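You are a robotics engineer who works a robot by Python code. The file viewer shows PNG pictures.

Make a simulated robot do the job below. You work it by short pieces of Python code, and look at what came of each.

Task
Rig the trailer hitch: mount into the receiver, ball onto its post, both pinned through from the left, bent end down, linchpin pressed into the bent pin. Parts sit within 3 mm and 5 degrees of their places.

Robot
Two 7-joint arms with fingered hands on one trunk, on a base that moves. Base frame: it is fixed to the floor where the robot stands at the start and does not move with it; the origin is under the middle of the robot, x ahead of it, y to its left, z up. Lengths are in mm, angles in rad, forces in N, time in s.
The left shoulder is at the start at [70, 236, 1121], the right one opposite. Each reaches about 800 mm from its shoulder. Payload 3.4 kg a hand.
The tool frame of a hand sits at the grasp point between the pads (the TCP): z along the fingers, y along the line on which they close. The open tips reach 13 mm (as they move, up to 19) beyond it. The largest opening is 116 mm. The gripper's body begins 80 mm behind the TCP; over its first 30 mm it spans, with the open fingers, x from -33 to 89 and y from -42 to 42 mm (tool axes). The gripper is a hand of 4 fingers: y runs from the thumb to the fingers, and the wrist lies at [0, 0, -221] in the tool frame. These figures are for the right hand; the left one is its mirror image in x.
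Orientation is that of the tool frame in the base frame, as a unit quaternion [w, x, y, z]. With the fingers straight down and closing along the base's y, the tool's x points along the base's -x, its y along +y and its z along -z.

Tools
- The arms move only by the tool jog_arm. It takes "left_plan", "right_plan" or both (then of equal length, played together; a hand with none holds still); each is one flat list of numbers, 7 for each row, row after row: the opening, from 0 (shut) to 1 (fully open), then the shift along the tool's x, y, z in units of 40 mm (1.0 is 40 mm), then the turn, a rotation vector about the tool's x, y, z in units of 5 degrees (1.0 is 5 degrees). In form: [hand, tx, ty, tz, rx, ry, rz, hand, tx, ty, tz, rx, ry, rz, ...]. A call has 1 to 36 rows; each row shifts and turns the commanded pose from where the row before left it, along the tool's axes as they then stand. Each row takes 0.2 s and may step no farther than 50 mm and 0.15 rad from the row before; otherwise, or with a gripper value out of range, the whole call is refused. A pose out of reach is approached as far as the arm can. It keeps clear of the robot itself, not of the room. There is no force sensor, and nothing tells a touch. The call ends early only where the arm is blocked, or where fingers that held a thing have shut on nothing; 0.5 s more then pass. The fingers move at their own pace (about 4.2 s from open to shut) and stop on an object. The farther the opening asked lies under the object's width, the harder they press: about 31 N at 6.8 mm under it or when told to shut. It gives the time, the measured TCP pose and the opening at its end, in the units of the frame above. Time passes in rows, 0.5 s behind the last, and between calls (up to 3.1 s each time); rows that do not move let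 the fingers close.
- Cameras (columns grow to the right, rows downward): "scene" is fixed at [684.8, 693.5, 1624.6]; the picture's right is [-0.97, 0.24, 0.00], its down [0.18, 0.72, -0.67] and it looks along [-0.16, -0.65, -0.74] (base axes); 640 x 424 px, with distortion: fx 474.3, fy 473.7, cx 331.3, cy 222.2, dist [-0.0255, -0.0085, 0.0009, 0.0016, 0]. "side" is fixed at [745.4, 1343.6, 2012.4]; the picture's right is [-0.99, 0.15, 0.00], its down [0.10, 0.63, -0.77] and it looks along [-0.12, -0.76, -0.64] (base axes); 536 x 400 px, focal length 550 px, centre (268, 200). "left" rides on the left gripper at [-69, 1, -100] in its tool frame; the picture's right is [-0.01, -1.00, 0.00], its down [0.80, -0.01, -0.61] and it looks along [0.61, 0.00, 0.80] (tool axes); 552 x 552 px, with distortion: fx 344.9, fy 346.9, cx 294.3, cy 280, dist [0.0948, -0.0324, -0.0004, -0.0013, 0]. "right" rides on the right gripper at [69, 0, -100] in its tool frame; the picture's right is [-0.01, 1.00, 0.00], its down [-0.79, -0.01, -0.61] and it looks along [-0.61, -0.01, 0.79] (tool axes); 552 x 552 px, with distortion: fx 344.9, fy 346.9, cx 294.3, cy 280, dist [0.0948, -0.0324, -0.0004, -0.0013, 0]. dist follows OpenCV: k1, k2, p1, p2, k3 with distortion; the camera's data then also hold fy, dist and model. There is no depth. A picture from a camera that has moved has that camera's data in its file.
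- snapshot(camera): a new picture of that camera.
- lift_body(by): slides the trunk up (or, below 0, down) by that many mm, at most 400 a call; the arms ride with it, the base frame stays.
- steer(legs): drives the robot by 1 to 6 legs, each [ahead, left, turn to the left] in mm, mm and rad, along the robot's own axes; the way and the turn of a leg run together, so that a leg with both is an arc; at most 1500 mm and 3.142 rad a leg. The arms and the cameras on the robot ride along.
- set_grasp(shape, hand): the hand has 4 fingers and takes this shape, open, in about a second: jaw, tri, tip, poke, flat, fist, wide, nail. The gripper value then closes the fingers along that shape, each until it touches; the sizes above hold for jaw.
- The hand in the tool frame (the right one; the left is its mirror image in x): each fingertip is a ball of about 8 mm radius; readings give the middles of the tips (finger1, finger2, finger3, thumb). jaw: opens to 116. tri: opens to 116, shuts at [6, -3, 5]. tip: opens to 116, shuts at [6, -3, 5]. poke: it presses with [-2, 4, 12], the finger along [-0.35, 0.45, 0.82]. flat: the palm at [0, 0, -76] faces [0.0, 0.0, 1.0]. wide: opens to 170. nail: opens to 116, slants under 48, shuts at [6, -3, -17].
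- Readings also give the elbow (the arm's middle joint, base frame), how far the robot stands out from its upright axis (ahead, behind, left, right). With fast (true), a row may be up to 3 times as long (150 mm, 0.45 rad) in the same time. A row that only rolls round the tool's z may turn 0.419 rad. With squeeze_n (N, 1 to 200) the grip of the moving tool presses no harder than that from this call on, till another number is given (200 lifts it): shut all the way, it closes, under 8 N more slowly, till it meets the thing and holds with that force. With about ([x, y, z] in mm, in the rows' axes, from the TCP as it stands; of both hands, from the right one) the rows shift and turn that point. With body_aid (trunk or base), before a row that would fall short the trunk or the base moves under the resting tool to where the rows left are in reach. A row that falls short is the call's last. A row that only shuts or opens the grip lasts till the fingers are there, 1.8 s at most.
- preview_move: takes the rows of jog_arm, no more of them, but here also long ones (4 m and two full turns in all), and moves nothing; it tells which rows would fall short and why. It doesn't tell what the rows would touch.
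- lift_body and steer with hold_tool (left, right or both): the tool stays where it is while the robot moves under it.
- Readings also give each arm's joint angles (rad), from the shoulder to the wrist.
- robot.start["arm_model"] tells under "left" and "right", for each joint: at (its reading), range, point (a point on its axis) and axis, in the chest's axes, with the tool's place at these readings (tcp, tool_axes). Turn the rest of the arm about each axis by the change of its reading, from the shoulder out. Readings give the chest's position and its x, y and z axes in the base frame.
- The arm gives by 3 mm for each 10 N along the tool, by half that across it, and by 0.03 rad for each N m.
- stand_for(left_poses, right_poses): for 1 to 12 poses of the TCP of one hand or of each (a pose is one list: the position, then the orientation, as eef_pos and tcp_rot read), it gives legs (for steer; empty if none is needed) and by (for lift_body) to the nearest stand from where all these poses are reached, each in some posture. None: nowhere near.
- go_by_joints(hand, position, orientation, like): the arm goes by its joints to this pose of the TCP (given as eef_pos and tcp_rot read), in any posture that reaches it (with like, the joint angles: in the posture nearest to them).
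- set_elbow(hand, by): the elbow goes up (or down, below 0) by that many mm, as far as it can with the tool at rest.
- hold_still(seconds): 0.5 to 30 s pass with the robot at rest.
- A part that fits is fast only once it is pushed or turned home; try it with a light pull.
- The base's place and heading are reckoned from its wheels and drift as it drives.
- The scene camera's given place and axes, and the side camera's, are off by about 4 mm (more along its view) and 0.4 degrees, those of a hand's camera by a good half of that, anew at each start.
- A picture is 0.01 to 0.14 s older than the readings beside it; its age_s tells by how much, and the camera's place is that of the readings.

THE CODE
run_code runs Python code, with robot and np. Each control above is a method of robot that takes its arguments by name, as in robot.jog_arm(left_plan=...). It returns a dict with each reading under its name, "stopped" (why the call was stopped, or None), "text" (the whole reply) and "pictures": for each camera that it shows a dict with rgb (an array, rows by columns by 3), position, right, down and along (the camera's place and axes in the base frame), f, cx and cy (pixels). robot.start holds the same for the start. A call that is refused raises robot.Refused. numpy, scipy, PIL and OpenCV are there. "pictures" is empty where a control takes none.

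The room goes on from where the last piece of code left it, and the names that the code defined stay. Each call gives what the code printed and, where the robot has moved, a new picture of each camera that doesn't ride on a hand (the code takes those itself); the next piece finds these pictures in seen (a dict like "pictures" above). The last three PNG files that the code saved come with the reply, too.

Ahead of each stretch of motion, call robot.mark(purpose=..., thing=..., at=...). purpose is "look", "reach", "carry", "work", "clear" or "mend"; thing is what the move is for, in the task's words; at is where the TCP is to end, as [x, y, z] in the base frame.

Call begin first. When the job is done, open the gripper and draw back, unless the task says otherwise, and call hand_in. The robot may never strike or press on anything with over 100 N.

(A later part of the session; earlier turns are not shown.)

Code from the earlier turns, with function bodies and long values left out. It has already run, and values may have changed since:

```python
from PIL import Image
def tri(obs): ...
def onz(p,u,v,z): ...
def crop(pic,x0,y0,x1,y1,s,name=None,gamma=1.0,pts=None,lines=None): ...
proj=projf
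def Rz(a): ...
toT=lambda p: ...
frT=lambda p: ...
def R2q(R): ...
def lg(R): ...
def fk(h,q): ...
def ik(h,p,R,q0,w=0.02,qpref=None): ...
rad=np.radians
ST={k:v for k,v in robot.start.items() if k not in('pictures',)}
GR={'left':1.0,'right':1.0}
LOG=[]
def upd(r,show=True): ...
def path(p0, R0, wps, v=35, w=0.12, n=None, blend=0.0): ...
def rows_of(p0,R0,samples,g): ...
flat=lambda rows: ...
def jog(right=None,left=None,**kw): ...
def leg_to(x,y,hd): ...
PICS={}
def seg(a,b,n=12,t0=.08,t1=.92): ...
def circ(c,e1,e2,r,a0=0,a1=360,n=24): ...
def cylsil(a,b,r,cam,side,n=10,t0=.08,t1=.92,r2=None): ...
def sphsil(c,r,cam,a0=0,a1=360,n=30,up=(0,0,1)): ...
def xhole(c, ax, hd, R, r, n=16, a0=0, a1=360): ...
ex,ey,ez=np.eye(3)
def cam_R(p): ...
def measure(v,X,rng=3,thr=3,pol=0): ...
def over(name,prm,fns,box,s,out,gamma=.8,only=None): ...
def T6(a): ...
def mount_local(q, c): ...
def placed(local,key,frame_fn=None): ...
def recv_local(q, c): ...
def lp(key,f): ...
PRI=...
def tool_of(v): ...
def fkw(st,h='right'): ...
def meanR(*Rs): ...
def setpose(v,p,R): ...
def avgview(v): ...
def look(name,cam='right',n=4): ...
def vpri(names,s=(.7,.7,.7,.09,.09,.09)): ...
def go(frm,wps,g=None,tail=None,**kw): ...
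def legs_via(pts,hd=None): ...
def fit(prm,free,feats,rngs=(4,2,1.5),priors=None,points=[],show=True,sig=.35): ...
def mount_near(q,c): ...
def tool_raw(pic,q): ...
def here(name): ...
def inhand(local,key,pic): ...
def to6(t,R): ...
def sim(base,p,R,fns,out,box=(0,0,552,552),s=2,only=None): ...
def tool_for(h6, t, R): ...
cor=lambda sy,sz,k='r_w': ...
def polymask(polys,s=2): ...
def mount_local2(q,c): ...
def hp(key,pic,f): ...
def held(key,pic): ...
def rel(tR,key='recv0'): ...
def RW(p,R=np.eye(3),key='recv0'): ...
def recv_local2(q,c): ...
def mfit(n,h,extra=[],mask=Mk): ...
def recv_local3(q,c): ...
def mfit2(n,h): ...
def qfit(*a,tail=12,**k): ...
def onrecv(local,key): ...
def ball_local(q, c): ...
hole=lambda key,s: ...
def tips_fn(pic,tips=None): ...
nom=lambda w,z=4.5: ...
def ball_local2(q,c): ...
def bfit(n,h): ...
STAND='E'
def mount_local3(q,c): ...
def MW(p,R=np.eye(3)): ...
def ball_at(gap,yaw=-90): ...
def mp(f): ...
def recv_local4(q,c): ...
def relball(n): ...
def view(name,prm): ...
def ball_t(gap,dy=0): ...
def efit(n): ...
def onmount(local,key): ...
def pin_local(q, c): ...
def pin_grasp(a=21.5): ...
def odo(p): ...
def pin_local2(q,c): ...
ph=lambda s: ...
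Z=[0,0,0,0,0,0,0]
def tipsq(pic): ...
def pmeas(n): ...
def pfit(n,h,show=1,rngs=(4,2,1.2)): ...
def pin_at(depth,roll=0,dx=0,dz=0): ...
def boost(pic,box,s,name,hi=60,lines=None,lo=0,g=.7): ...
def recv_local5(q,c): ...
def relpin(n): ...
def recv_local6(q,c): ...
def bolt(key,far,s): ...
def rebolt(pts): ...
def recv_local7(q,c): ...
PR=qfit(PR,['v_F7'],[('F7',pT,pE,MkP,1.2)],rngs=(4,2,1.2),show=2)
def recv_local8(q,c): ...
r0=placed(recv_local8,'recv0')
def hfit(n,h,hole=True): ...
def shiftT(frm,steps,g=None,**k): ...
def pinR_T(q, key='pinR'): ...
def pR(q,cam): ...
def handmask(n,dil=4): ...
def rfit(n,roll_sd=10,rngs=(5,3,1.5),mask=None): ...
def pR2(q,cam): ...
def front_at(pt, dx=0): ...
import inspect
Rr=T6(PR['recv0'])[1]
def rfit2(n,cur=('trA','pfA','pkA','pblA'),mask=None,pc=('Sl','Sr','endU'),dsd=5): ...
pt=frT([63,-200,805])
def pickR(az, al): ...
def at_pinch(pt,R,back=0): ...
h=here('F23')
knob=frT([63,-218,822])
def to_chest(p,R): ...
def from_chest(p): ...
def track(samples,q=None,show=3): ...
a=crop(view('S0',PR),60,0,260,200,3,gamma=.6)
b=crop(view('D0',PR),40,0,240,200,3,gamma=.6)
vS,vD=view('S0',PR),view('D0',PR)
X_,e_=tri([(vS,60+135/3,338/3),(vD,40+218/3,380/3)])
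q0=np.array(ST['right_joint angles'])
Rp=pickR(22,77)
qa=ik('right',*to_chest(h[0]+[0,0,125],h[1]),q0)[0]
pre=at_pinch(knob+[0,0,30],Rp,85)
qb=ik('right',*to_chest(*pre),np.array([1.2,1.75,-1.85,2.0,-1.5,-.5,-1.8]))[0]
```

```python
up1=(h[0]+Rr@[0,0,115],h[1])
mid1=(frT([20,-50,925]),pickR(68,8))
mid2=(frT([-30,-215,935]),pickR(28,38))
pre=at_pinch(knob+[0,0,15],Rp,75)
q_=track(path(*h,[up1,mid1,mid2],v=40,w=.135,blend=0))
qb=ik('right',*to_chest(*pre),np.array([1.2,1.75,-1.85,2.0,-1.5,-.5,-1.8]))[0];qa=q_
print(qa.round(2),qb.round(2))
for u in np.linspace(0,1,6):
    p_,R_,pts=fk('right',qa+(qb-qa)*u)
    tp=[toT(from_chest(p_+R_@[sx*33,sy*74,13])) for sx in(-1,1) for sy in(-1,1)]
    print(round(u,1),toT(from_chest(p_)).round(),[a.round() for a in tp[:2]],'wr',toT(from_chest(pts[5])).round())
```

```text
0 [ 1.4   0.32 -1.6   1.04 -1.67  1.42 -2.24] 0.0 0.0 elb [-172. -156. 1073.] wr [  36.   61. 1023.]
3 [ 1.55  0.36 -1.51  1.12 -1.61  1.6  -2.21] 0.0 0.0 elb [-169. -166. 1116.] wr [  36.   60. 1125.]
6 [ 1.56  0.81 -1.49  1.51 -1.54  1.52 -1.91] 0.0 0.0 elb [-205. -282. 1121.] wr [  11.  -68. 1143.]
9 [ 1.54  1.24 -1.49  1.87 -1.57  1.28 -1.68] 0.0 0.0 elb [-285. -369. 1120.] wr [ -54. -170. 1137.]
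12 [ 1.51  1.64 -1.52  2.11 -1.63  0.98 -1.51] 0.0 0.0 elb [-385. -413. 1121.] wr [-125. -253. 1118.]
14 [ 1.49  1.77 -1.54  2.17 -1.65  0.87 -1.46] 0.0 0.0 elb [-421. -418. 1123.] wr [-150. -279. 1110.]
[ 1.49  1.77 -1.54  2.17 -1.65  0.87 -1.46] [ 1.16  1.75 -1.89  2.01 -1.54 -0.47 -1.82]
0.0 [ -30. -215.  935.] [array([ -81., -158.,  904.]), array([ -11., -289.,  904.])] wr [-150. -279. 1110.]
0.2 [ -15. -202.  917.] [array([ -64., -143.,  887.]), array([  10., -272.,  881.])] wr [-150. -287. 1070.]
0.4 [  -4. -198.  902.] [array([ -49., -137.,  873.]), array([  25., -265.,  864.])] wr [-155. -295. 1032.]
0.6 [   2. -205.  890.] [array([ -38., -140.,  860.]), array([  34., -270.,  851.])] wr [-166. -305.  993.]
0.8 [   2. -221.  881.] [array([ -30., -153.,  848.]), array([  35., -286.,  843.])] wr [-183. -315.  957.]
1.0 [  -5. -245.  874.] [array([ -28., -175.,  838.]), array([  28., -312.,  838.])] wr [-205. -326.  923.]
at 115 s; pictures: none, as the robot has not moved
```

```python
h=here('F23')
robot.mark(purpose='clear',thing='bent pin',at=odo(mid1[0]))
sm=path(*h,[up1,mid1],v=36,w=.12,blend=0.8)
rows=np.vstack([[0.21,0,0,0,0,0,0],rows_of(*h,sm,[0.25,0.3]+[1.0]*(len(sm)-2))])
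jog(rows)
look('G1');vpri(['G1'])
PR['pinR']=np.array([71.3,89.5,0.3,0,0.5,-.3])
over('G1',PR,[r0,pR2],(0,0,552,552),2,'a.png',gamma=.7)
print(toT(here('G1')[0]))
```

```text
stopped: None | t 118.0 R [870.0, -217.1, 925.2] [-0.044, 0.782, 0.619, 0.056] w 115.8 q [1.538, 0.85, -1.447, 1.543, -1.552, 1.531, -1.89] elb [676.7, -491.3, 1116.1] base [282.5, -179.7, 0.329] chest [286.8, -177.0, 1119.4]
[ 20.4 -50.8 924.8]
at 118 s; pictures: scene, side, a.png
```

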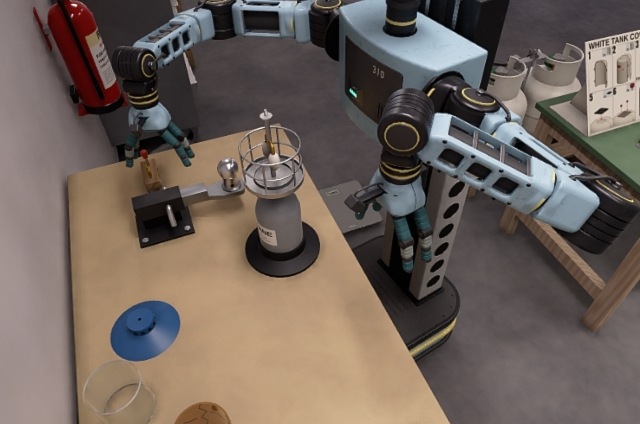

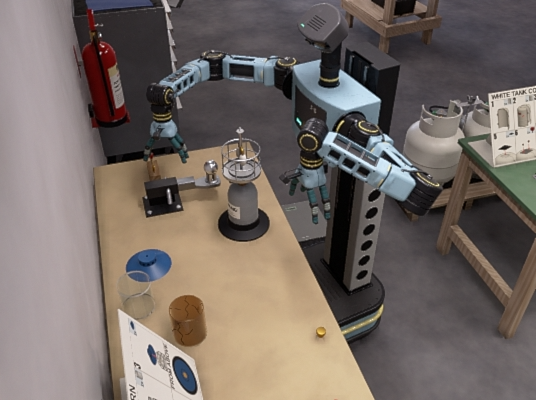

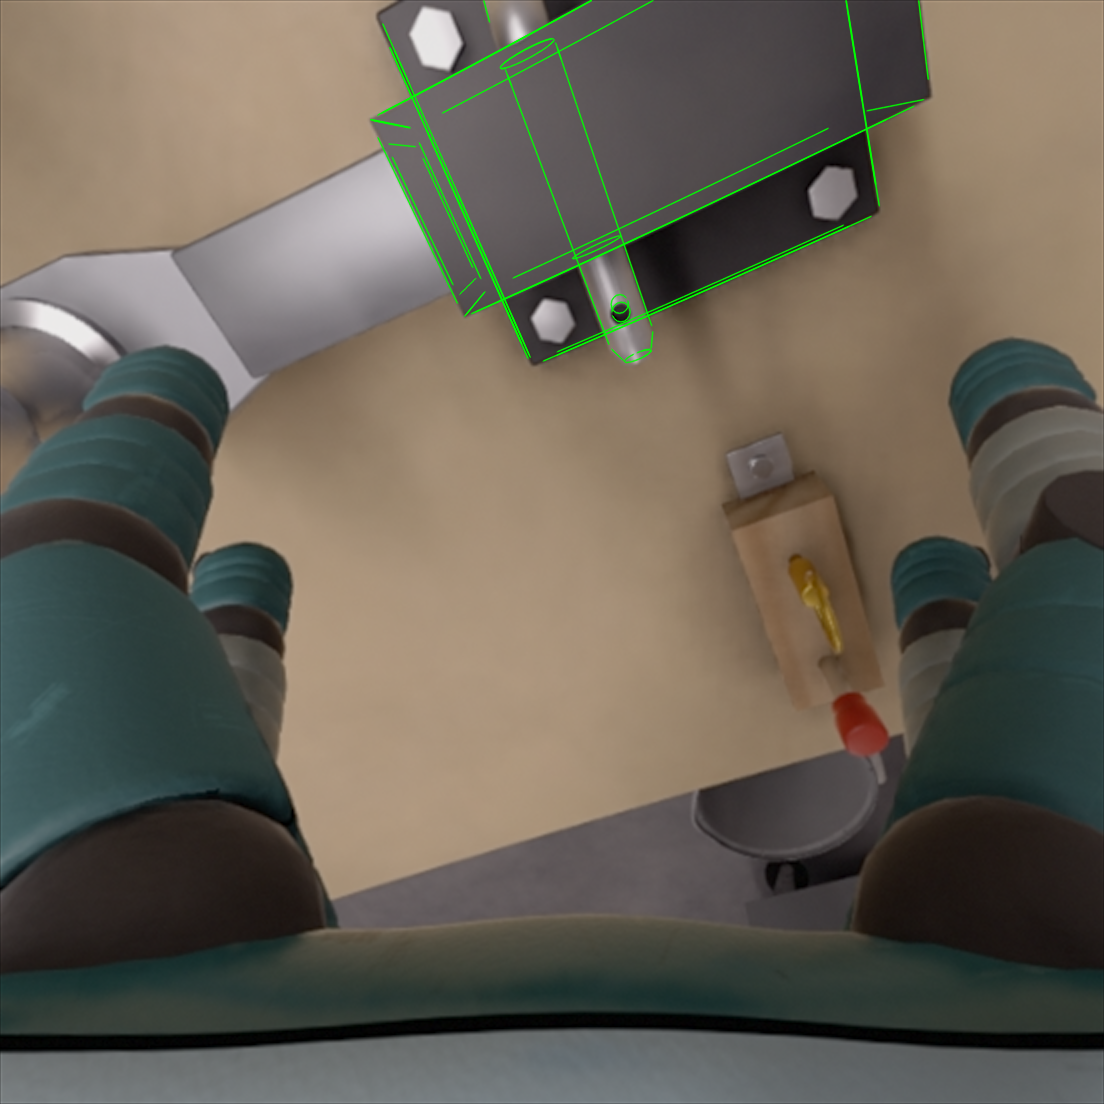

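```python
look('G1',n=8);vpri(['G1'])
PR.update(fit(PR,['v_G1'],[('G1',r0,['tl','tr','ft','kt'],None,1.5)],rngs=(3,2,1.2),show=2))
a=over('G1',PR,[r0,pR2],(270,105,350,195),7,None,gamma=.7);b=crop(PICS['G1'],270,105,350,195,7,gamma=.7)
Image.fromarray(np.hstack([a,b])).save('a.png')
crop(PICS['G1'],350,205,460,390,6,'b.png',gamma=.8);
```

```text
v_G1 [-0.19  0.06 -0.47 -0.01 -0.03 -0.  ] +- [0.14 0.12 0.15 0.09 0.09 0.05]

G1 tl:0.20/0.17(9) tr:-0.11/0.13(18) ft:-0.05/0.06(12) kt:0.14/0.11(4)
at 118 s; pictures: a.png, b.png
```

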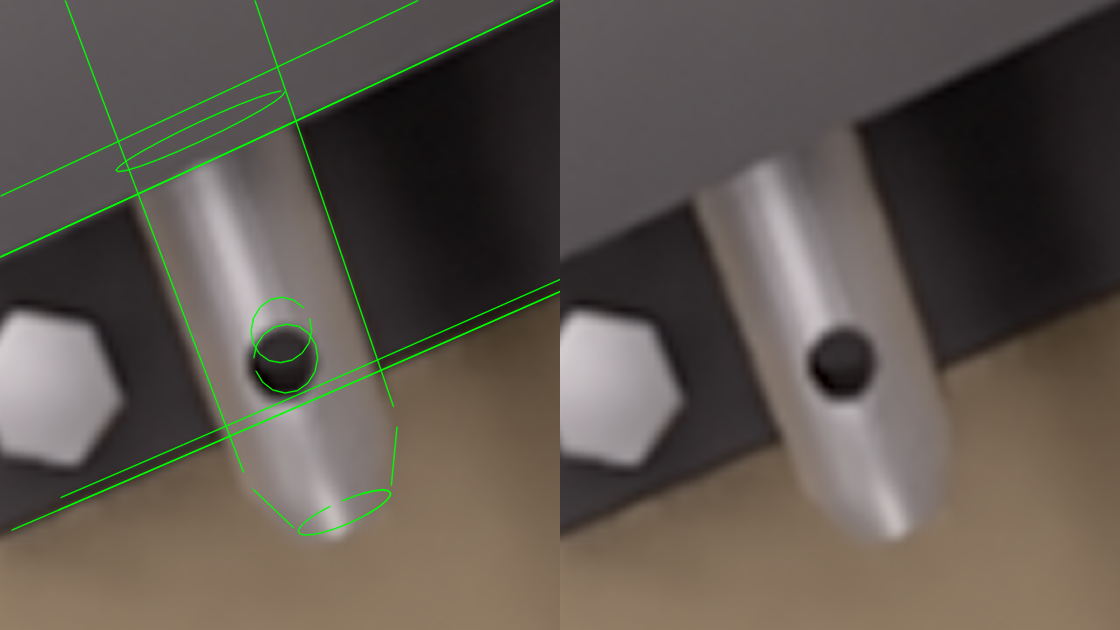

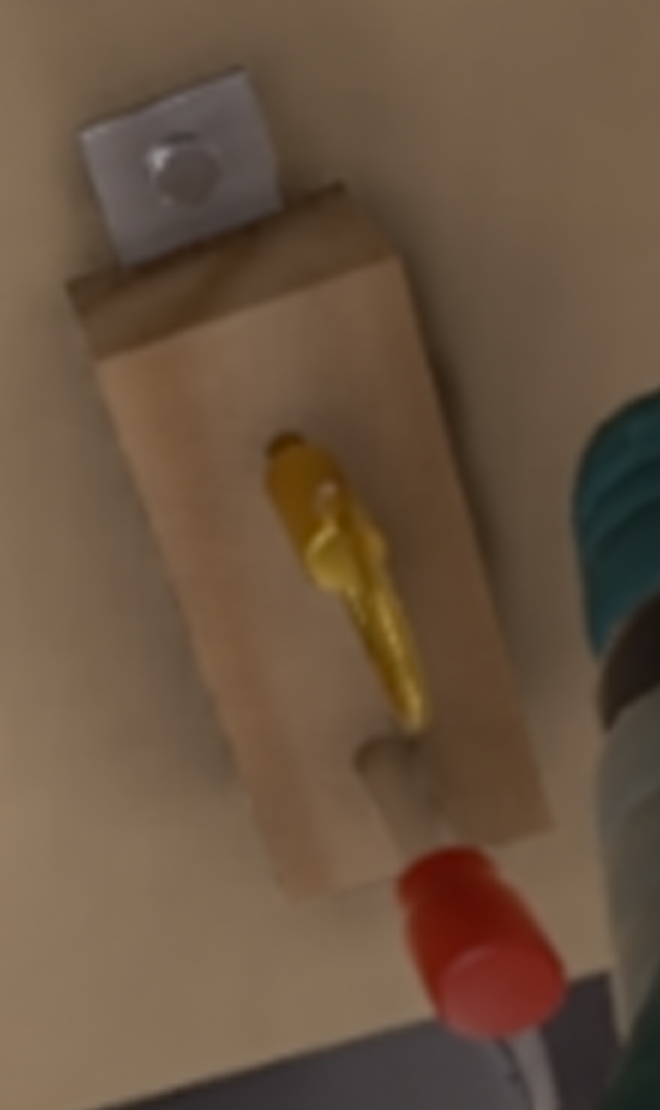

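```python
vG=view('G1',PR);vR=view('R0',PR);uvR=proj(vR,pt[None])[0]
X_,e_=tri([(vG,350+502/6,205+992/6),(vR,uvR[0]-20+105/12,uvR[1]-20+420/12),(vS,147-25+262/12,163-25+165/12)]);print('knob top',toT(X_),e_)
h=here('G1')
robot.mark(purpose='reach',thing='ball pin',at=odo(at_pinch(knob,Rp)[0]))
go(h,[mid2],1.0,v=38,w=.13)
r=robot.set_grasp(shape='jaw',hand='right');upd(r);GR['right']=1.0
look('G2');vpri(['G2'])
over('G2',PR,[r0,pR2],(0,0,552,552),2,'a.png',gamma=.7)
print(toT(here('G2')[0]))
```

```text
knob top [  63.1 -216.4  831.3] [2.4, 0.4, 2.8]
stopped: None | t 120.4 R [844.9, -388.0, 936.2] [-0.102, 0.898, 0.297, 0.309] w 115.8 q [1.358, 1.784, -1.408, 2.171, -1.63, 0.846, -1.461] elb [488.2, -646.7, 1131.3] base [282.5, -179.7, 0.329] chest [285.2, -177.8, 1119.2]
stopped: None | t 121.3 R [844.5, -388.0, 936.3] [-0.101, 0.898, 0.296, 0.308] w 115.8 q [1.358, 1.784, -1.408, 2.173, -1.628, 0.848, -1.461] elb [488.2, -646.7, 1131.3] base [282.5, -179.7, 0.329] chest [285.2, -177.9, 1119.2]
[ -30.3 -216.6  935.5]
at 121 s; pictures: scene, side, a.png
```

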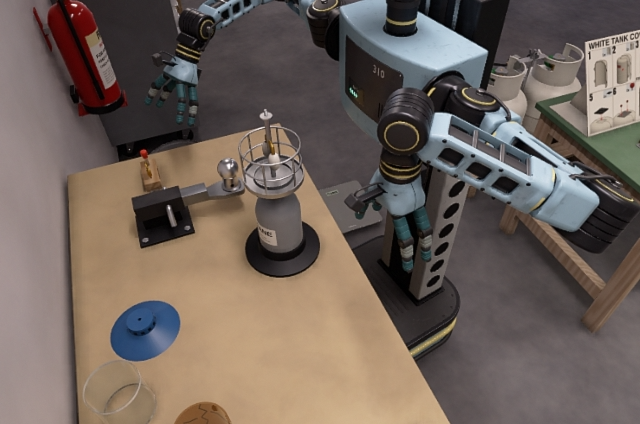

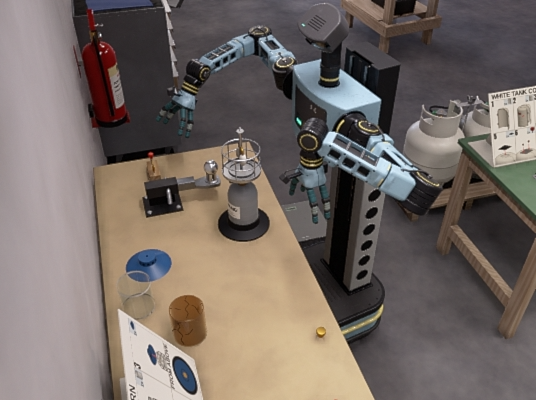

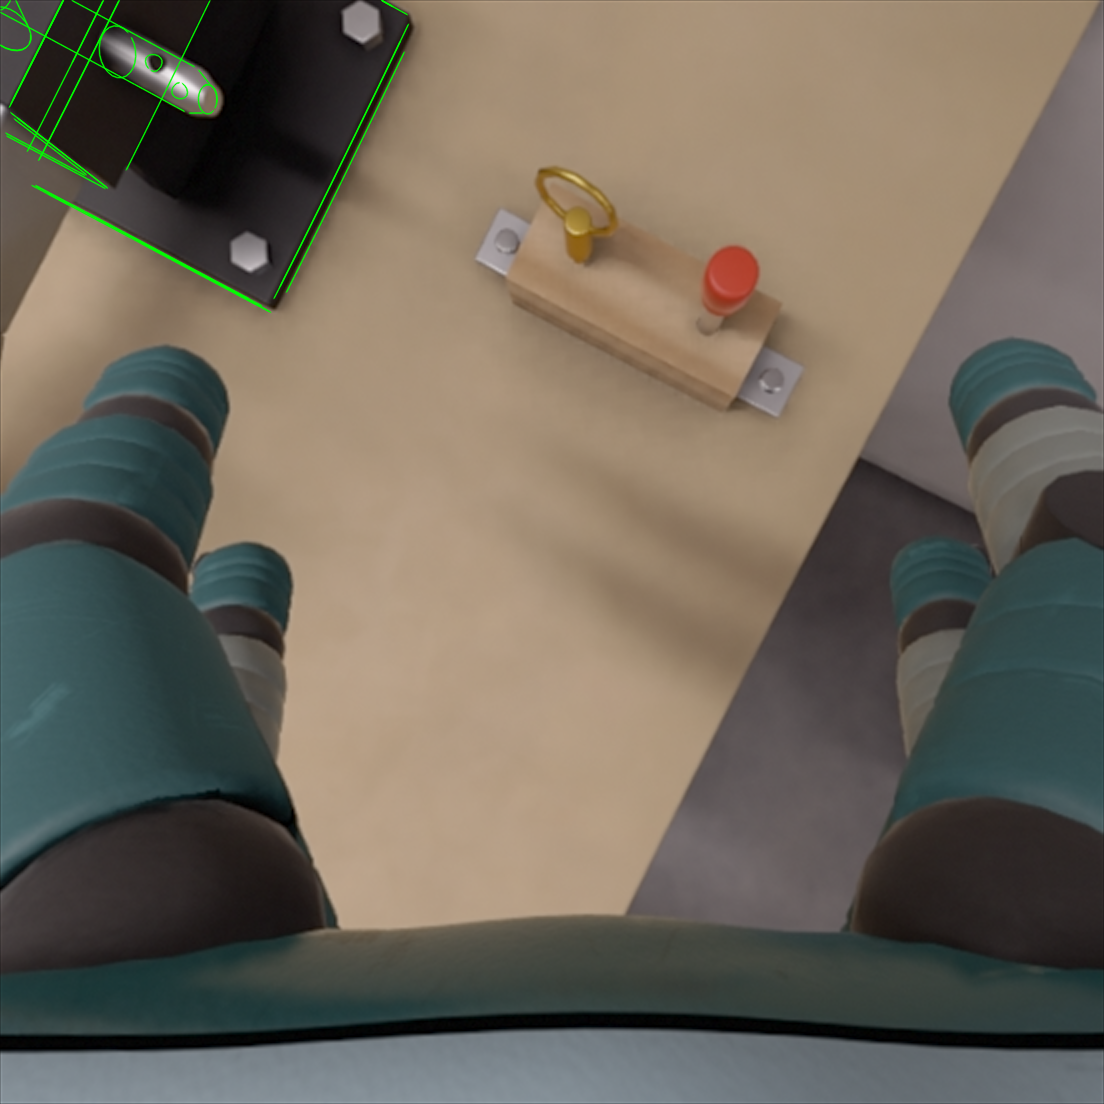

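```python
look('G2',n=8);vpri(['G2'])
crop(PICS['G2'],235,70,410,215,6,'a.png',gamma=.8);
v2=view('G2',PR)
X_,e_=tri([(vG,350+502/6,205+992/6),(v2,366.3,135.2)]);print('knob top',toT(X_),e_)
X_,e_=tri([(vG,350+335/6,205+558/6),(v2,289,110)]);print('linch head top',toT(X_),e_)
X_,e_=tri([(vG,350+100/6,205+362/6),(v2,254,138)]);print('block corner',toT(X_),e_)
X_,e_=tri([(vG,350+553/6,205+828/6),(v2,390,151.5)]);print('block corner',toT(X_),e_)
```

```text
knob top [  65.  -217.1  832.8] [0.2, 0.2]
linch head top [  64.4 -161.7  812.7] [0.9, 0.9]
block corner [  45.9 -140.3  784.2] [0.6, 0.6]
block corner [  84.3 -238.3  786.2] [0.1, 0.1]
at 121 s; pictures: a.png
```

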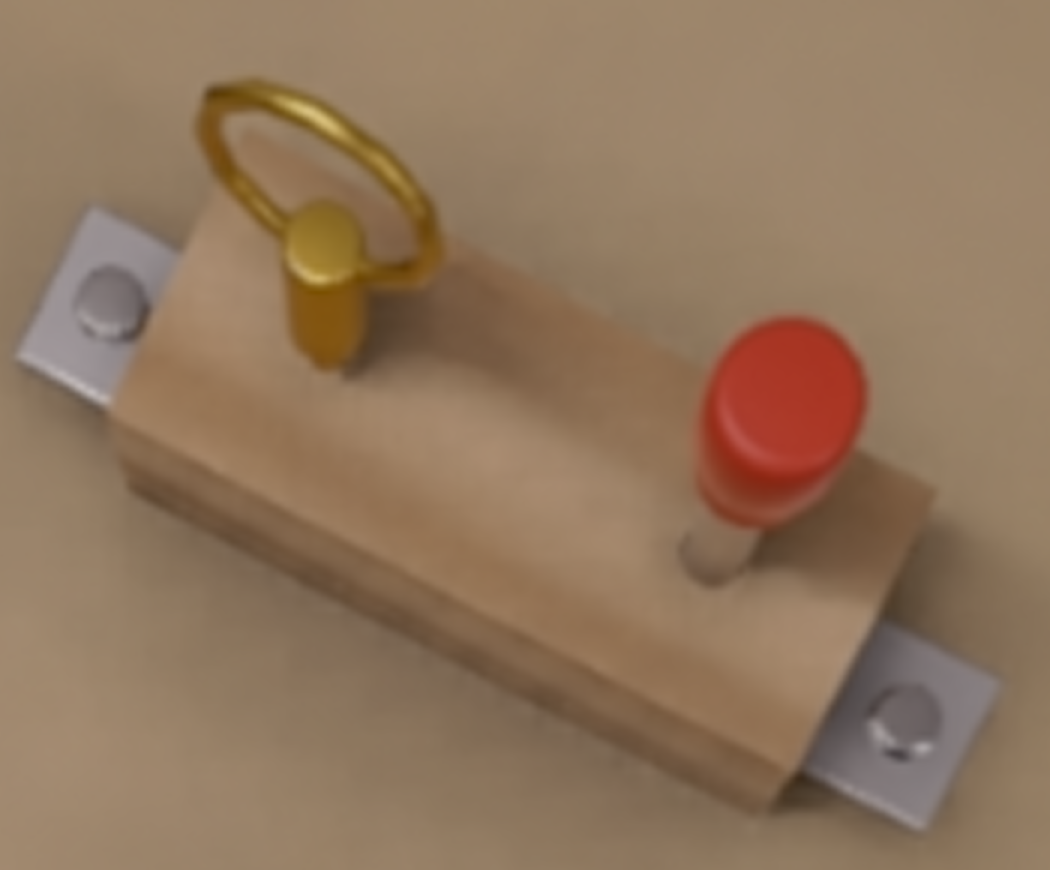

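```python
knob=frT([65,-217.1,823])
pre=at_pinch(knob+[0,0,8],Rp,65)
qa=np.array(ST['right_joint angles'])
qb,ep,er,pts=ik('right',*to_chest(*pre),np.array([1.05,1.7,-1.75,2.0,-1.6,-.5,-1.8]))
print(qb.round(2),ep,er,toT(from_chest(pts[3])))
for u in np.linspace(0,1,6):
    p_,R_,pts=fk('right',qa+(qb-qa)*u)
    tp=[toT(from_chest(p_+R_@[sx*33,sy*74,13])) for sx in(-1,1) for sy in(-1,1)]
    print(round(u,1),toT(from_chest(p_)).round(),[a.round() for a in tp[:2]])
def odoR(R): return Rz(-rad(PR['od_'+STAND][2]))@R
r=robot.go_by_joints(hand='right',position=odo(pre[0]),orientation=[float(x) for x in R2q(odoR(pre[1]))],like=[float(x) for x in qb]);upd(r)
look('G3',n=8);vpri(['G3'])
crop(view('G3',PR),0,0,552,552,2,'a.png',gamma=.8,pts=np.array([frT([65,-217.1,832.8]),frT([64.4,-161.7,812.7])]))
print(toT(here('G3')[0]),toT(pre[0]),np.degrees(lg(here('G3')[1].T@pre[1])))
```

```text
[ 1.03  1.69 -1.77  1.97 -1.5  -0.5  -1.84] 0.0008474406064844139 0.00023454411768677666 [-402.3 -416.1 1116.7]
0.0 [ -33. -216.  938.] [array([ -84., -159.,  907.]), array([ -14., -290.,  907.])]
0.2 [ -15. -200.  919.] [array([ -64., -142.,  890.]), array([  10., -270.,  883.])]
0.4 [  -1. -195.  903.] [array([ -47., -134.,  874.]), array([  28., -261.,  864.])]
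0.6 [   8. -201.  889.] [array([ -32., -136.,  859.]), array([  40., -265.,  849.])]
0.8 [  11. -216.  876.] [array([ -22., -148.,  844.]), array([  44., -281.,  838.])]
1.0 [   6. -241.  865.] [array([ -17., -170.,  830.]), array([  38., -308.,  830.])]
stopped: None | t 124.0 R [883.2, -407.1, 865.7] [-0.166, 0.756, 0.209, 0.598] w 115.8 q [1.026, 1.696, -1.775, 1.976, -1.504, -0.494, -1.836] elb [509.2, -645.5, 1119.9] base [282.5, -179.7, 0.329] chest [285.2, -178.5, 1119.3]
[   5.2 -241.6  864.8] [   6.  -240.9  865.2] [-0.29089292  0.27984578  0.06907852]
at 124 s; pictures: scene, side, a.png
```

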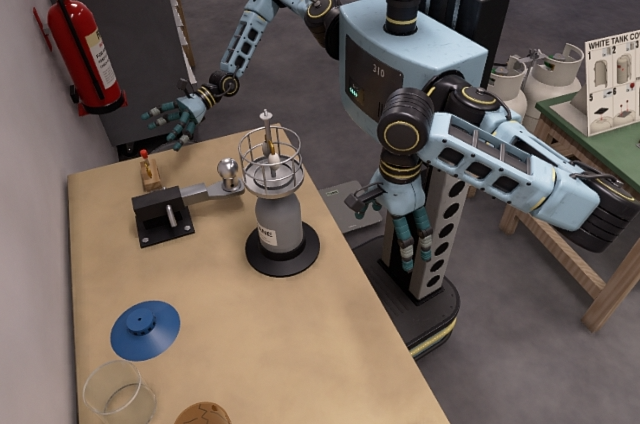

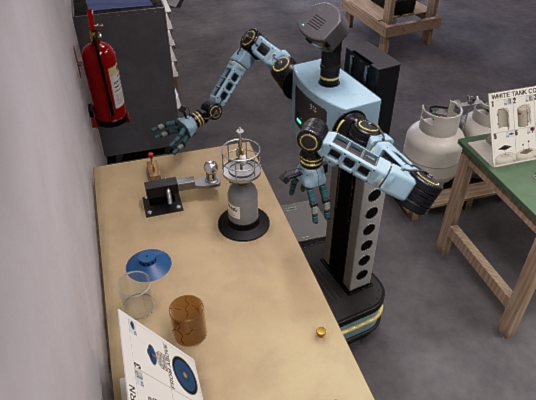

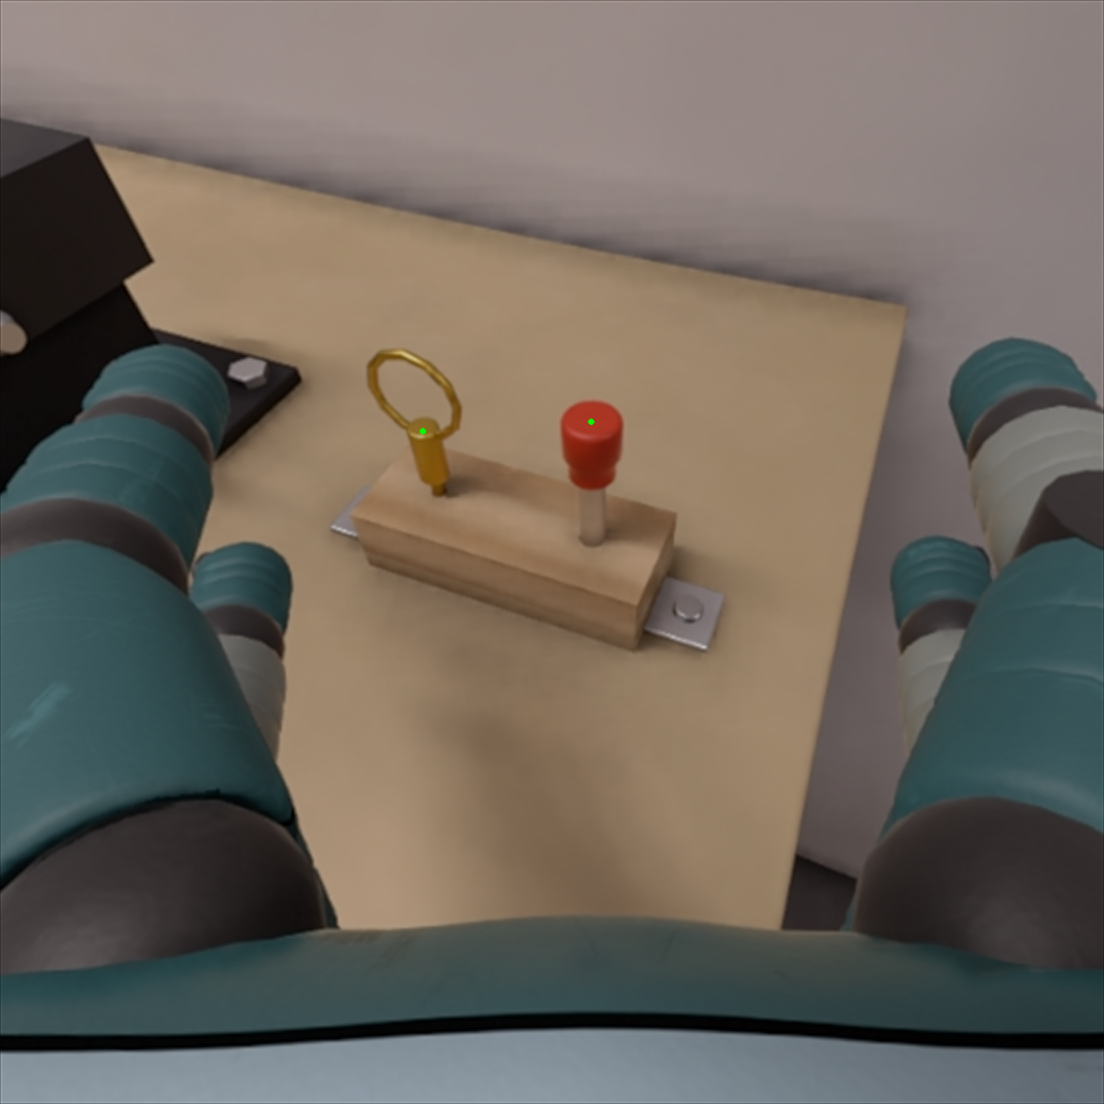

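```python
def azr(c,o): d=c-np.array(o,float);return np.degrees(np.arctan2(d[1],d[0]))
def red_local(q,c):
    # origin at the knob's underside; z toward the knob's top
    C={};rk,hk,rc,hc,rs,Ls=q['k_r'],q['k_h'],q['k_cr'],q['k_ch'],q['k_sr'],q['k_L'];a=azr(c,[0,0,0]);b=q['k_b']
    for k,n in((1,'l'),(-1,'r')):
        C['K'+n]=cylsil([0,0,hc+1.5],[0,0,hk-1.5],rk,c,k,8,0,1);C['C'+n]=cylsil([0,0,1],[0,0,hc-6],rc,c,k,3,0,1)
        C['s'+n]=cylsil([0,0,-7],[0,0,-21],rs,c,k,10,0,1);C['S'+n]=cylsil([0,0,-8],[0,0,-Ls+q['k_tl']+1],rs,c,k,24,0,1)
        C['T'+n]=cylsil([0,0,-Ls+q['k_tl']],[0,0,-Ls],rs,c,k,4,.1,.9,r2=q['k_tr'])
    C['topF']=circ([0,0,hk-b],ex,ey,rk-b,a+110,a+250,14);C['botN']=circ([0,0,b],ex,ey,rc-b,a-70,a+70,12)
    C['top']=circ([0,0,hk],ex,ey,rk-3*b);C['step']=circ([0,0,hc+b],ex,ey,rk-b,a-90,a+90,12)
    C['tip']=circ([0,0,-Ls],ex,ey,q['k_tr']);C['tipN']=circ([0,0,-Ls],ex,ey,q['k_tr'],a-70,a+70,8);C['shN']=circ([0,0,-Ls+q['k_tl']],ex,ey,rs,a-80,a+80,10)
    return C
def lin_local(q,c):
    # origin at the head's underside; z up; the ring lies in the y-z plane
    C={};rh,hh,rs,Ls=q['l_r'],q['l_h'],q['l_sr'],q['l_L'];a=azr(c,[0,0,0])
    for k,n in((1,'l'),(-1,'r')):
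        C['H'+n]=cylsil([0,0,1],[0,0,hh-6],rh,c,k,10,0,1);C['s'+n]=cylsil([0,0,-3.5],[0,0,-6],rs,c,k,3,0,1)
        C['S'+n]=cylsil([0,0,-5],[0,0,-Ls+3],rs,c,k,16,0,1)
    C['topF']=circ([0,0,hh-.3],ex,ey,rh-.3,a+130,a+230,8);C['top']=circ([0,0,hh],ex,ey,rh);C['botN']=circ([0,0,.3],ex,ey,rh-.3,a-80,a+80,10)
    C['tip']=circ([0,0,-Ls],ex,ey,rs*.6)
    cen=np.array([q['l_rx'],0,q['l_rz']]);an=rad(np.linspace(-45,225,40))[:,None];rd=np.cos(an)*ey+np.sin(an)*ez;tg=-np.sin(an)*ey+np.cos(an)*ez
    P_=cen+q['l_R']*rd;nn=np.cross(tg,c-P_);nn/=np.linalg.norm(nn,axis=1)[:,None]
    C['Ro']=P_+q['l_w']*nn;C['Ri']=P_-q['l_w']*nn
    return C
TF=lambda q:T6(q['recv0'])
PR.update(k_r=8.2,k_h=24.,k_cr=6.8,k_ch=10.,k_sr=3.9,k_L=48.,k_b=.4,k_tl=3.,k_tr=2.5,l_r=4.3,l_h=20.,l_sr=2.2,l_L=28.,l_rx=3.,l_rz=30.,l_R=13.,l_w=1.3)
t0_,R0_=TF(PR);toR=lambda p:R0_.T@(np.array(p)-t0_)
PR['redB']=np.r_[toR(frT([65,-217.1,809])),0,0,0];PR['linB']=np.r_[toR(frT([64.4,-161.7,793])),0,0,0]
kB=placed(red_local,'redB',TF);lB=placed(lin_local,'linB',TF)
over('G3',PR,[kB,lB],(165,160,335,300),6,'a.png',gamma=.8)
crop(PICS['G3'],165,160,335,300,6,'b.png',gamma=.8);
```

```text
at 124 s; pictures: a.png, b.png
```

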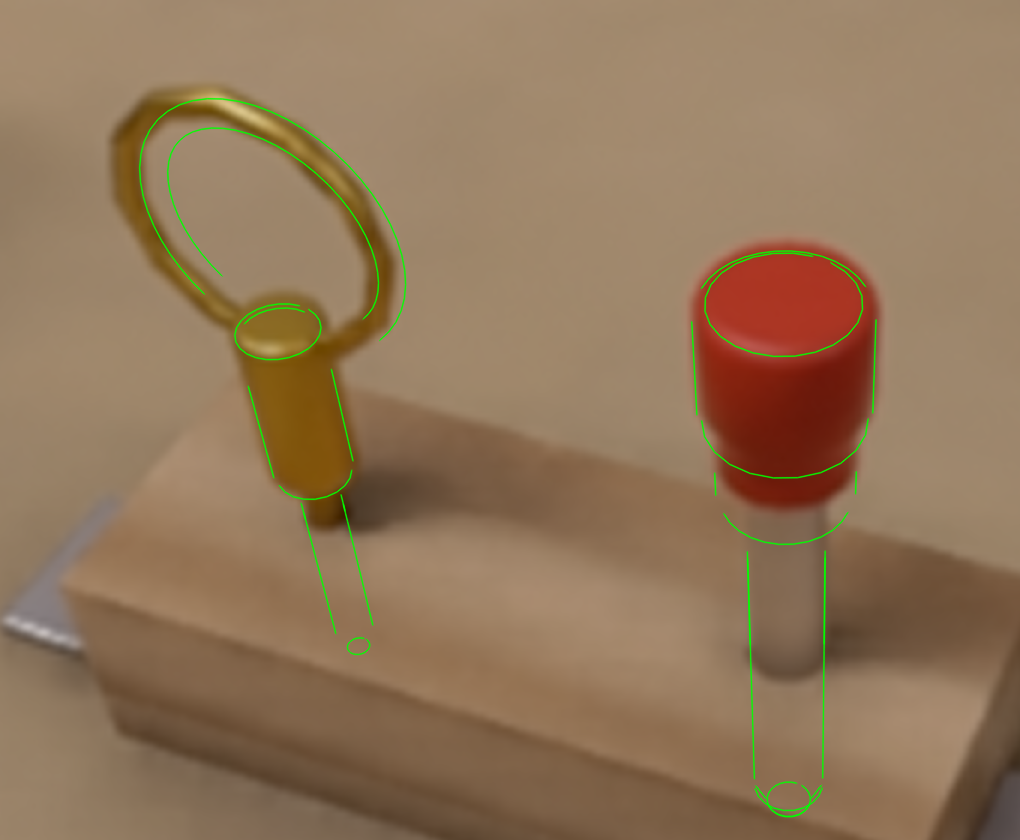

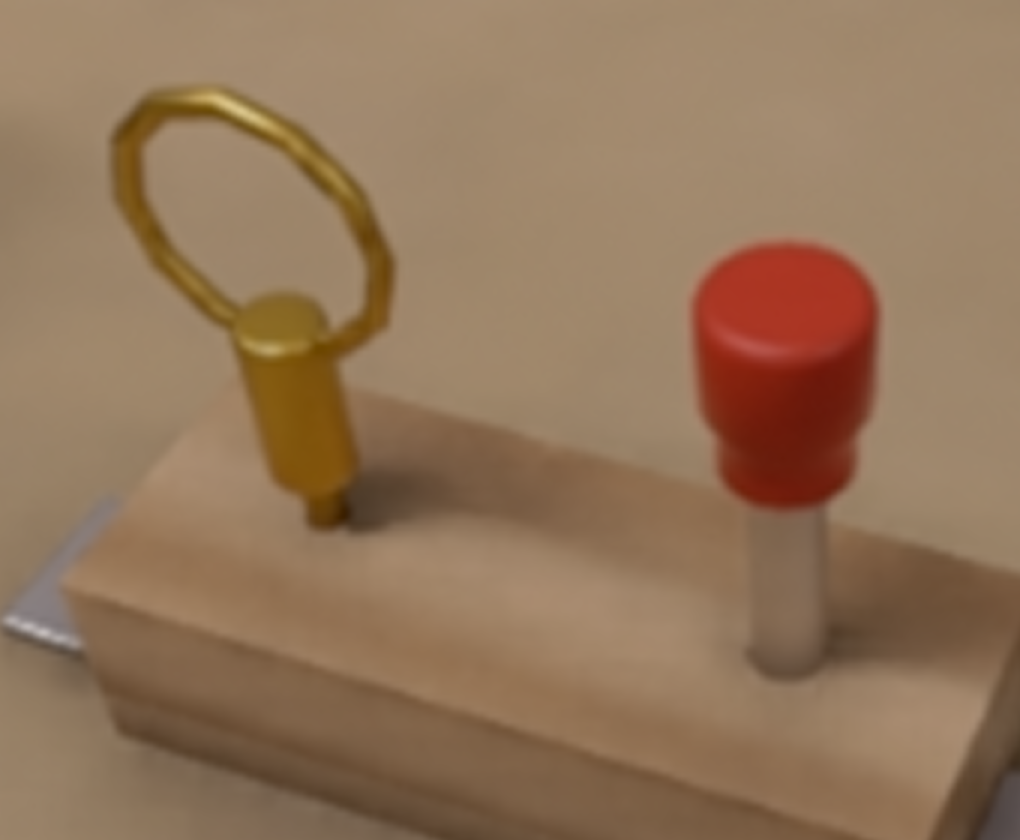

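```python
PR.update(k_h=20.,k_ch=8.,k_r=8.3,l_rx=1.5,l_R=13.8,l_r=4.5)
PR['redB']=np.r_[toR(frT([65.2,-217.1,813.6])),0,0,0];PR['linB']=np.r_[toR(frT([64.9,-161.7,793])),0,0,0]
PRI['redB']=(PR['redB'].copy(),[3,3,3,.5,.5,.01]);PRI['linB']=(PR['linB'].copy(),[3,3,3,.5,.5,10])
for k,s_ in dict(k_r=1,k_h=2,k_cr=1,k_sr=.3,l_r=1,l_h=2,l_sr=.3,l_rx=2,l_rz=3,l_R=2,l_w=.5).items(): PRI[k]=(PR[k],s_)
fe=[('G1',r0,['tl','tr','ft','kt'],None,1.5),('G2',r0,['pbr','pfr','pk'],None,1.5),('G3',r0,['kvr','tr','kt'],None,1.5),
    ('G1',kB,['Kl','Kr','topF','botN']),('G2',kB,['Kl','Kr','topF','botN']),('G3',kB,['Kl','Kr','topF','botN','sl','sr','Cl','Cr']),
    ('G1',lB,['Hl','Hr']),('G2',lB,['Hl','Hr','topF']),('G3',lB,['Hl','Hr','topF','botN','sl','sr'])]
PR.update(fit(PR,vpri(['G1','G2','G3'])+['redB','linB','k_r','k_h','k_cr','k_sr','l_r','l_h','l_sr'],fe,rngs=(2.5,1.5,1.2),show=2))
ims=[over('G1',PR,[kB,lB],(370,265,460,385),4,None),over('G2',PR,[kB,lB],(260,70,390,190),4,None),over('G3',PR,[kB,lB],(180,165,320,285),4,None)]
Image.fromarray(np.hstack(ims)).save('a.png')
```

```text
v_G1 [-0.21  0.11 -0.42 -0.06 -0.06  0.02] +- [0.14 0.1  0.13 0.07 0.08 0.04]
v_G2 [-0.3  -0.1  -0.84  0.01  0.03  0.  ] +- [0.29 0.31 0.39 0.07 0.08 0.05]
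v_G3 [-0.47  0.17 -1.08 -0.09  0.02 -0.08] +- [0.3  0.36 0.28 0.06 0.08 0.06]
redB [  65.14 -217.26  -20.41    0.66    0.43   -0.  ] +- [0.18 0.23 0.33 0.19 0.34 0.01]
linB [  65.15 -161.84  -40.79   -0.35   -0.      0.  ] +- [0.15 0.18 0.32 0.37 0.36 9.96]
k_r 8.21 +- [0.04]; k_h 20.28 +- [0.17]; k_cr 6.99 +- [0.09]; k_sr 3.5 +- [0.06]; l_r 4.82 +- [0.03]; l_h 20.89 +- [0.2]; l_sr 2.32 +- [0.13]; 
G1 tl:0.18/0.19(9) tr:-0.09/0.20(19) ft:-0.05/0.06(12) kt:0.06/0.11(4)
G2 pbr:-0.02/0.10(16) pfr:0.03/0.08(12) pk:none
G3 kvr:-0.04/0.07(10) tr:-0.01/0.00(5) kt:-0.04/0.12(10)
G1 Kl:0.16/0.17(8) Kr:-0.26/0.21(8) topF:-0.08/0.25(14) botN:-0.11/0.13(12)
G2 Kl:0.11/0.31(8) Kr:0.05/0.18(8) topF:-0.11/0.16(14) botN:-0.13/0.41(12)
G3 Kl:-0.04/0.05(8) Kr:0.03/0.19(8) topF:0.06/0.05(14) botN:0.14/0.16(12) sl:-0.08/0.24(10) sr:-0.19/0.37(7) Cl:0.11/0.00(3) Cr:-0.89/0.05(3)
G1 Hl:-0.02/0.10(10) Hr:-0.08/0.19(10)
G2 Hl:0.21/0.32(6) Hr:-0.12/0.17(10) topF:-0.23/0.26(8)
G3 Hl:-0.10/0.32(10) Hr:0.07/0.05(10) topF:0.02/0.27(8) botN:-0.01/0.21(10) sl:0.06/0.12(3) sr:0.45/0.00(1)
at 124 s; pictures: a.png
```

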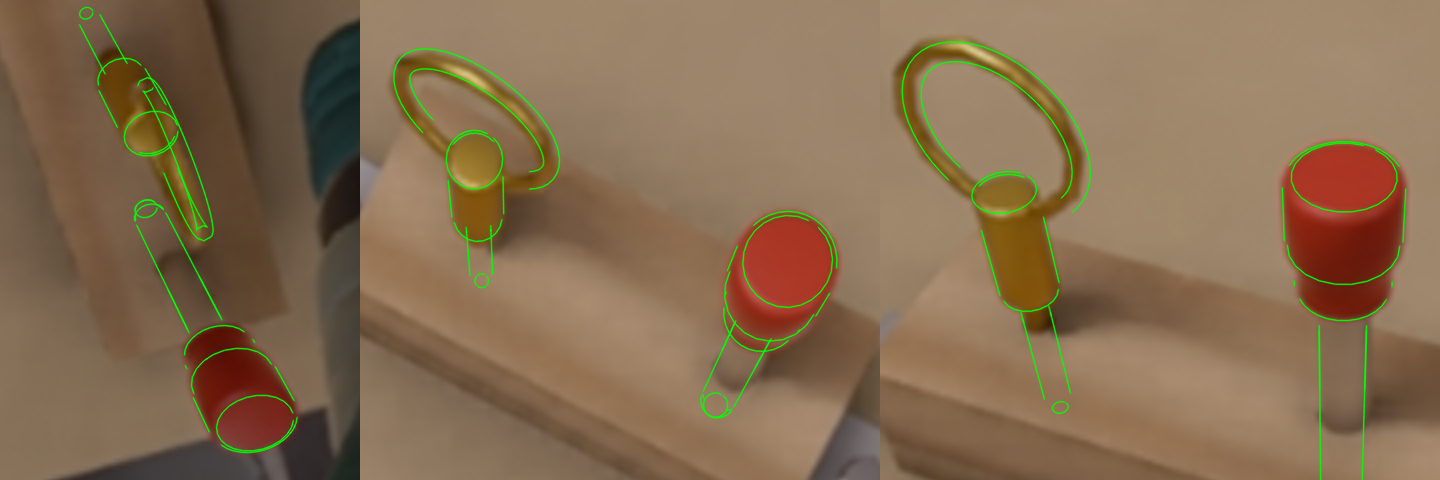

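```python
knob=t0_+R0_@(PR['redB'][:3]+[0,-.1,14.2])
gp=at_pinch(knob,Rp);h=here('G3')
robot.mark(purpose='reach',thing='ball pin',at=odo(gp[0]))
go(h,[gp],0.26,n=9,tail=[0.26])
look('G4',n=6);vpri(['G4'])
PR.update(fit(PR,['v_G4'],[('G4',kB,['Kl','Kr','topF','botN','sl','sr'])],rngs=(4,2,1.2),show=2))
over('G4',PR,[kB,lB,tips_fn('G4')],(150,130,450,430),3.5,'a.png',gamma=.8)
h=here('G4');print('knob in tool',(h[1].T@(knob-h[0])).round(2),ST['right_fingertips'])
```

```text
stopped: None | t 126.2 R [937.0, -373.4, 848.6] [-0.166, 0.754, 0.205, 0.602] w 29.5 q [1.037, 1.471, -1.728, 1.785, -1.379, -0.468, -1.913] elb [553.9, -621.8, 1090.7] base [282.5, -179.7, 0.329] chest [285.5, -178.3, 1119.3]
v_G4 [-0.61 -0.09 -1.34 -0.02 -0.01 -0.  ] +- [0.17 0.1  0.23 0.09 0.09 0.09]

G4 Kl:-0.12/0.14(8) Kr:-0.06/0.36(8) topF:-0.01/0.11(14) botN:-0.08/0.33(12) sl:-0.73/0.13(3) sr:none
knob in tool [-19.43   1.27   5.17] [[18.3, 22.6, 5.1], [-18.9, 22.9, 4.8], [-18.5, -22.9, 4.9], [18.6, -23.4, 4.8]]
at 126 s; pictures: scene, side, a.png
```

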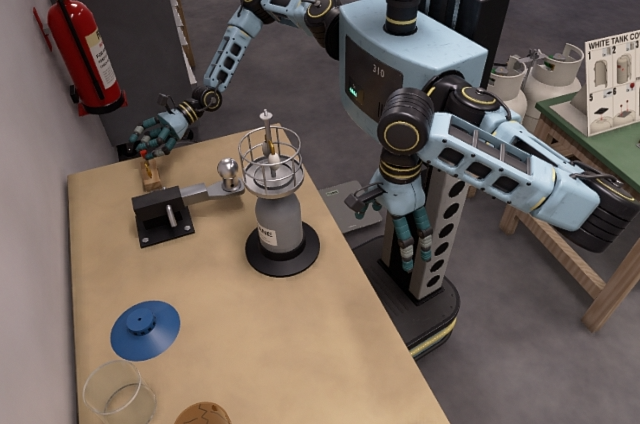

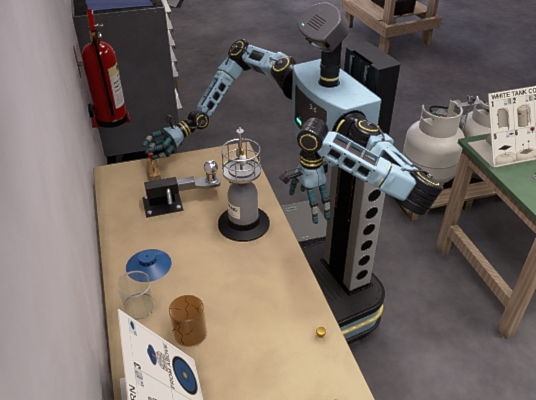

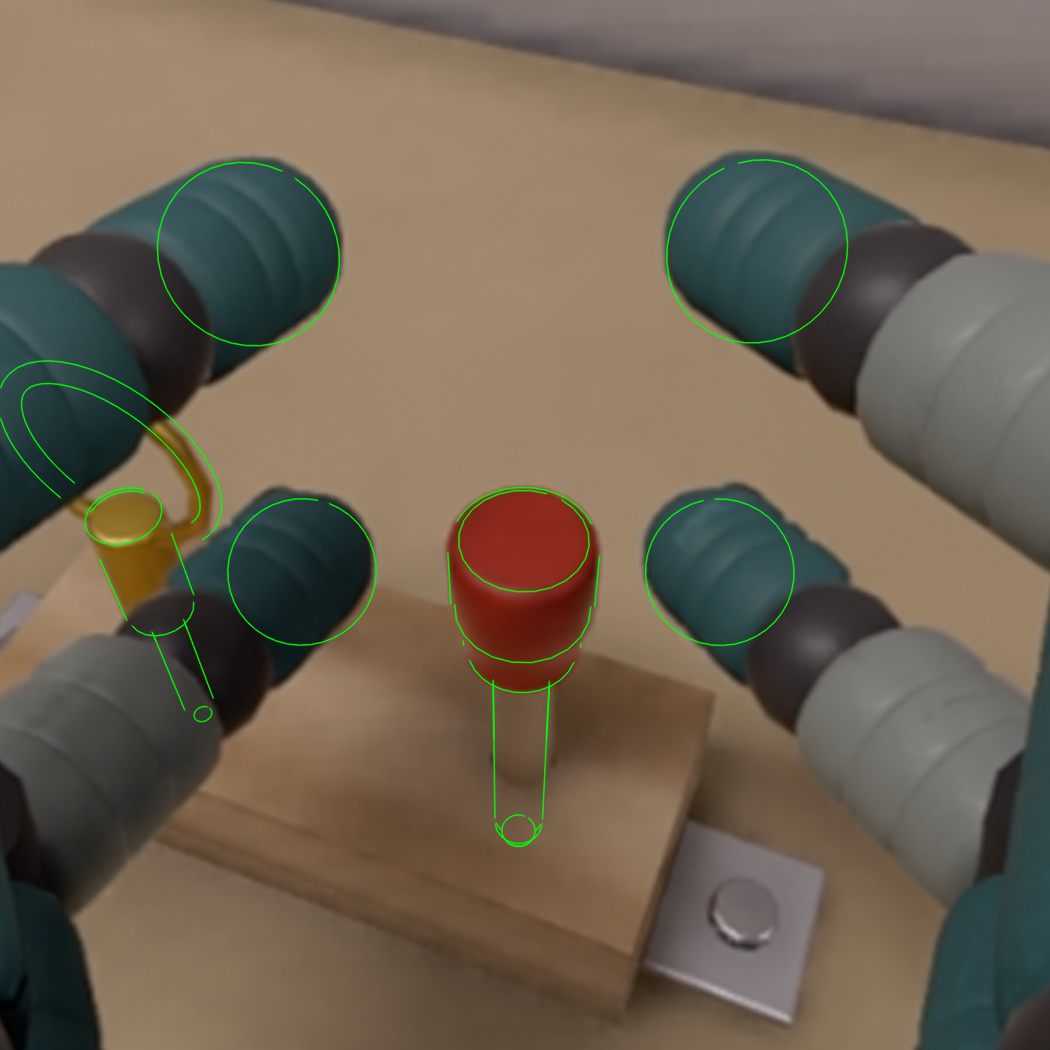

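```python
jog(np.vstack([[0.2,-0.3/40,1.4/40,0.5/40,0,0,0],Z]),squeeze_n=18)
look('G5',n=6);vpri(['G5'])
PR['v_G5']=PR['v_G4'].copy()
over('G5',PR,[kB,lB,tips_fn('G5')],(150,130,450,430),3.5,'a.png',gamma=.8)
h=here('G5');print('knob in tool',(h[1].T@(knob-h[0])).round(2),ST['right_fingertips'])
```

```text
stopped: None | t 128.0 R [939.7, -374.6, 848.4] [-0.165, 0.754, 0.205, 0.602] w 0.9 q [1.037, 1.47, -1.726, 1.778, -1.386, -0.464, -1.902] elb [553.9, -621.8, 1090.7] base [282.5, -179.7, 0.329] chest [285.4, -178.3, 1119.3]
knob in tool [-19.42  -0.35   4.57] [[19.6, 5.9, 5.4], [-19.0, 14.7, 5.0], [-17.8, -14.8, 4.7], [19.1, -6.4, 5.5]]
at 128 s; pictures: scene, side, a.png
```

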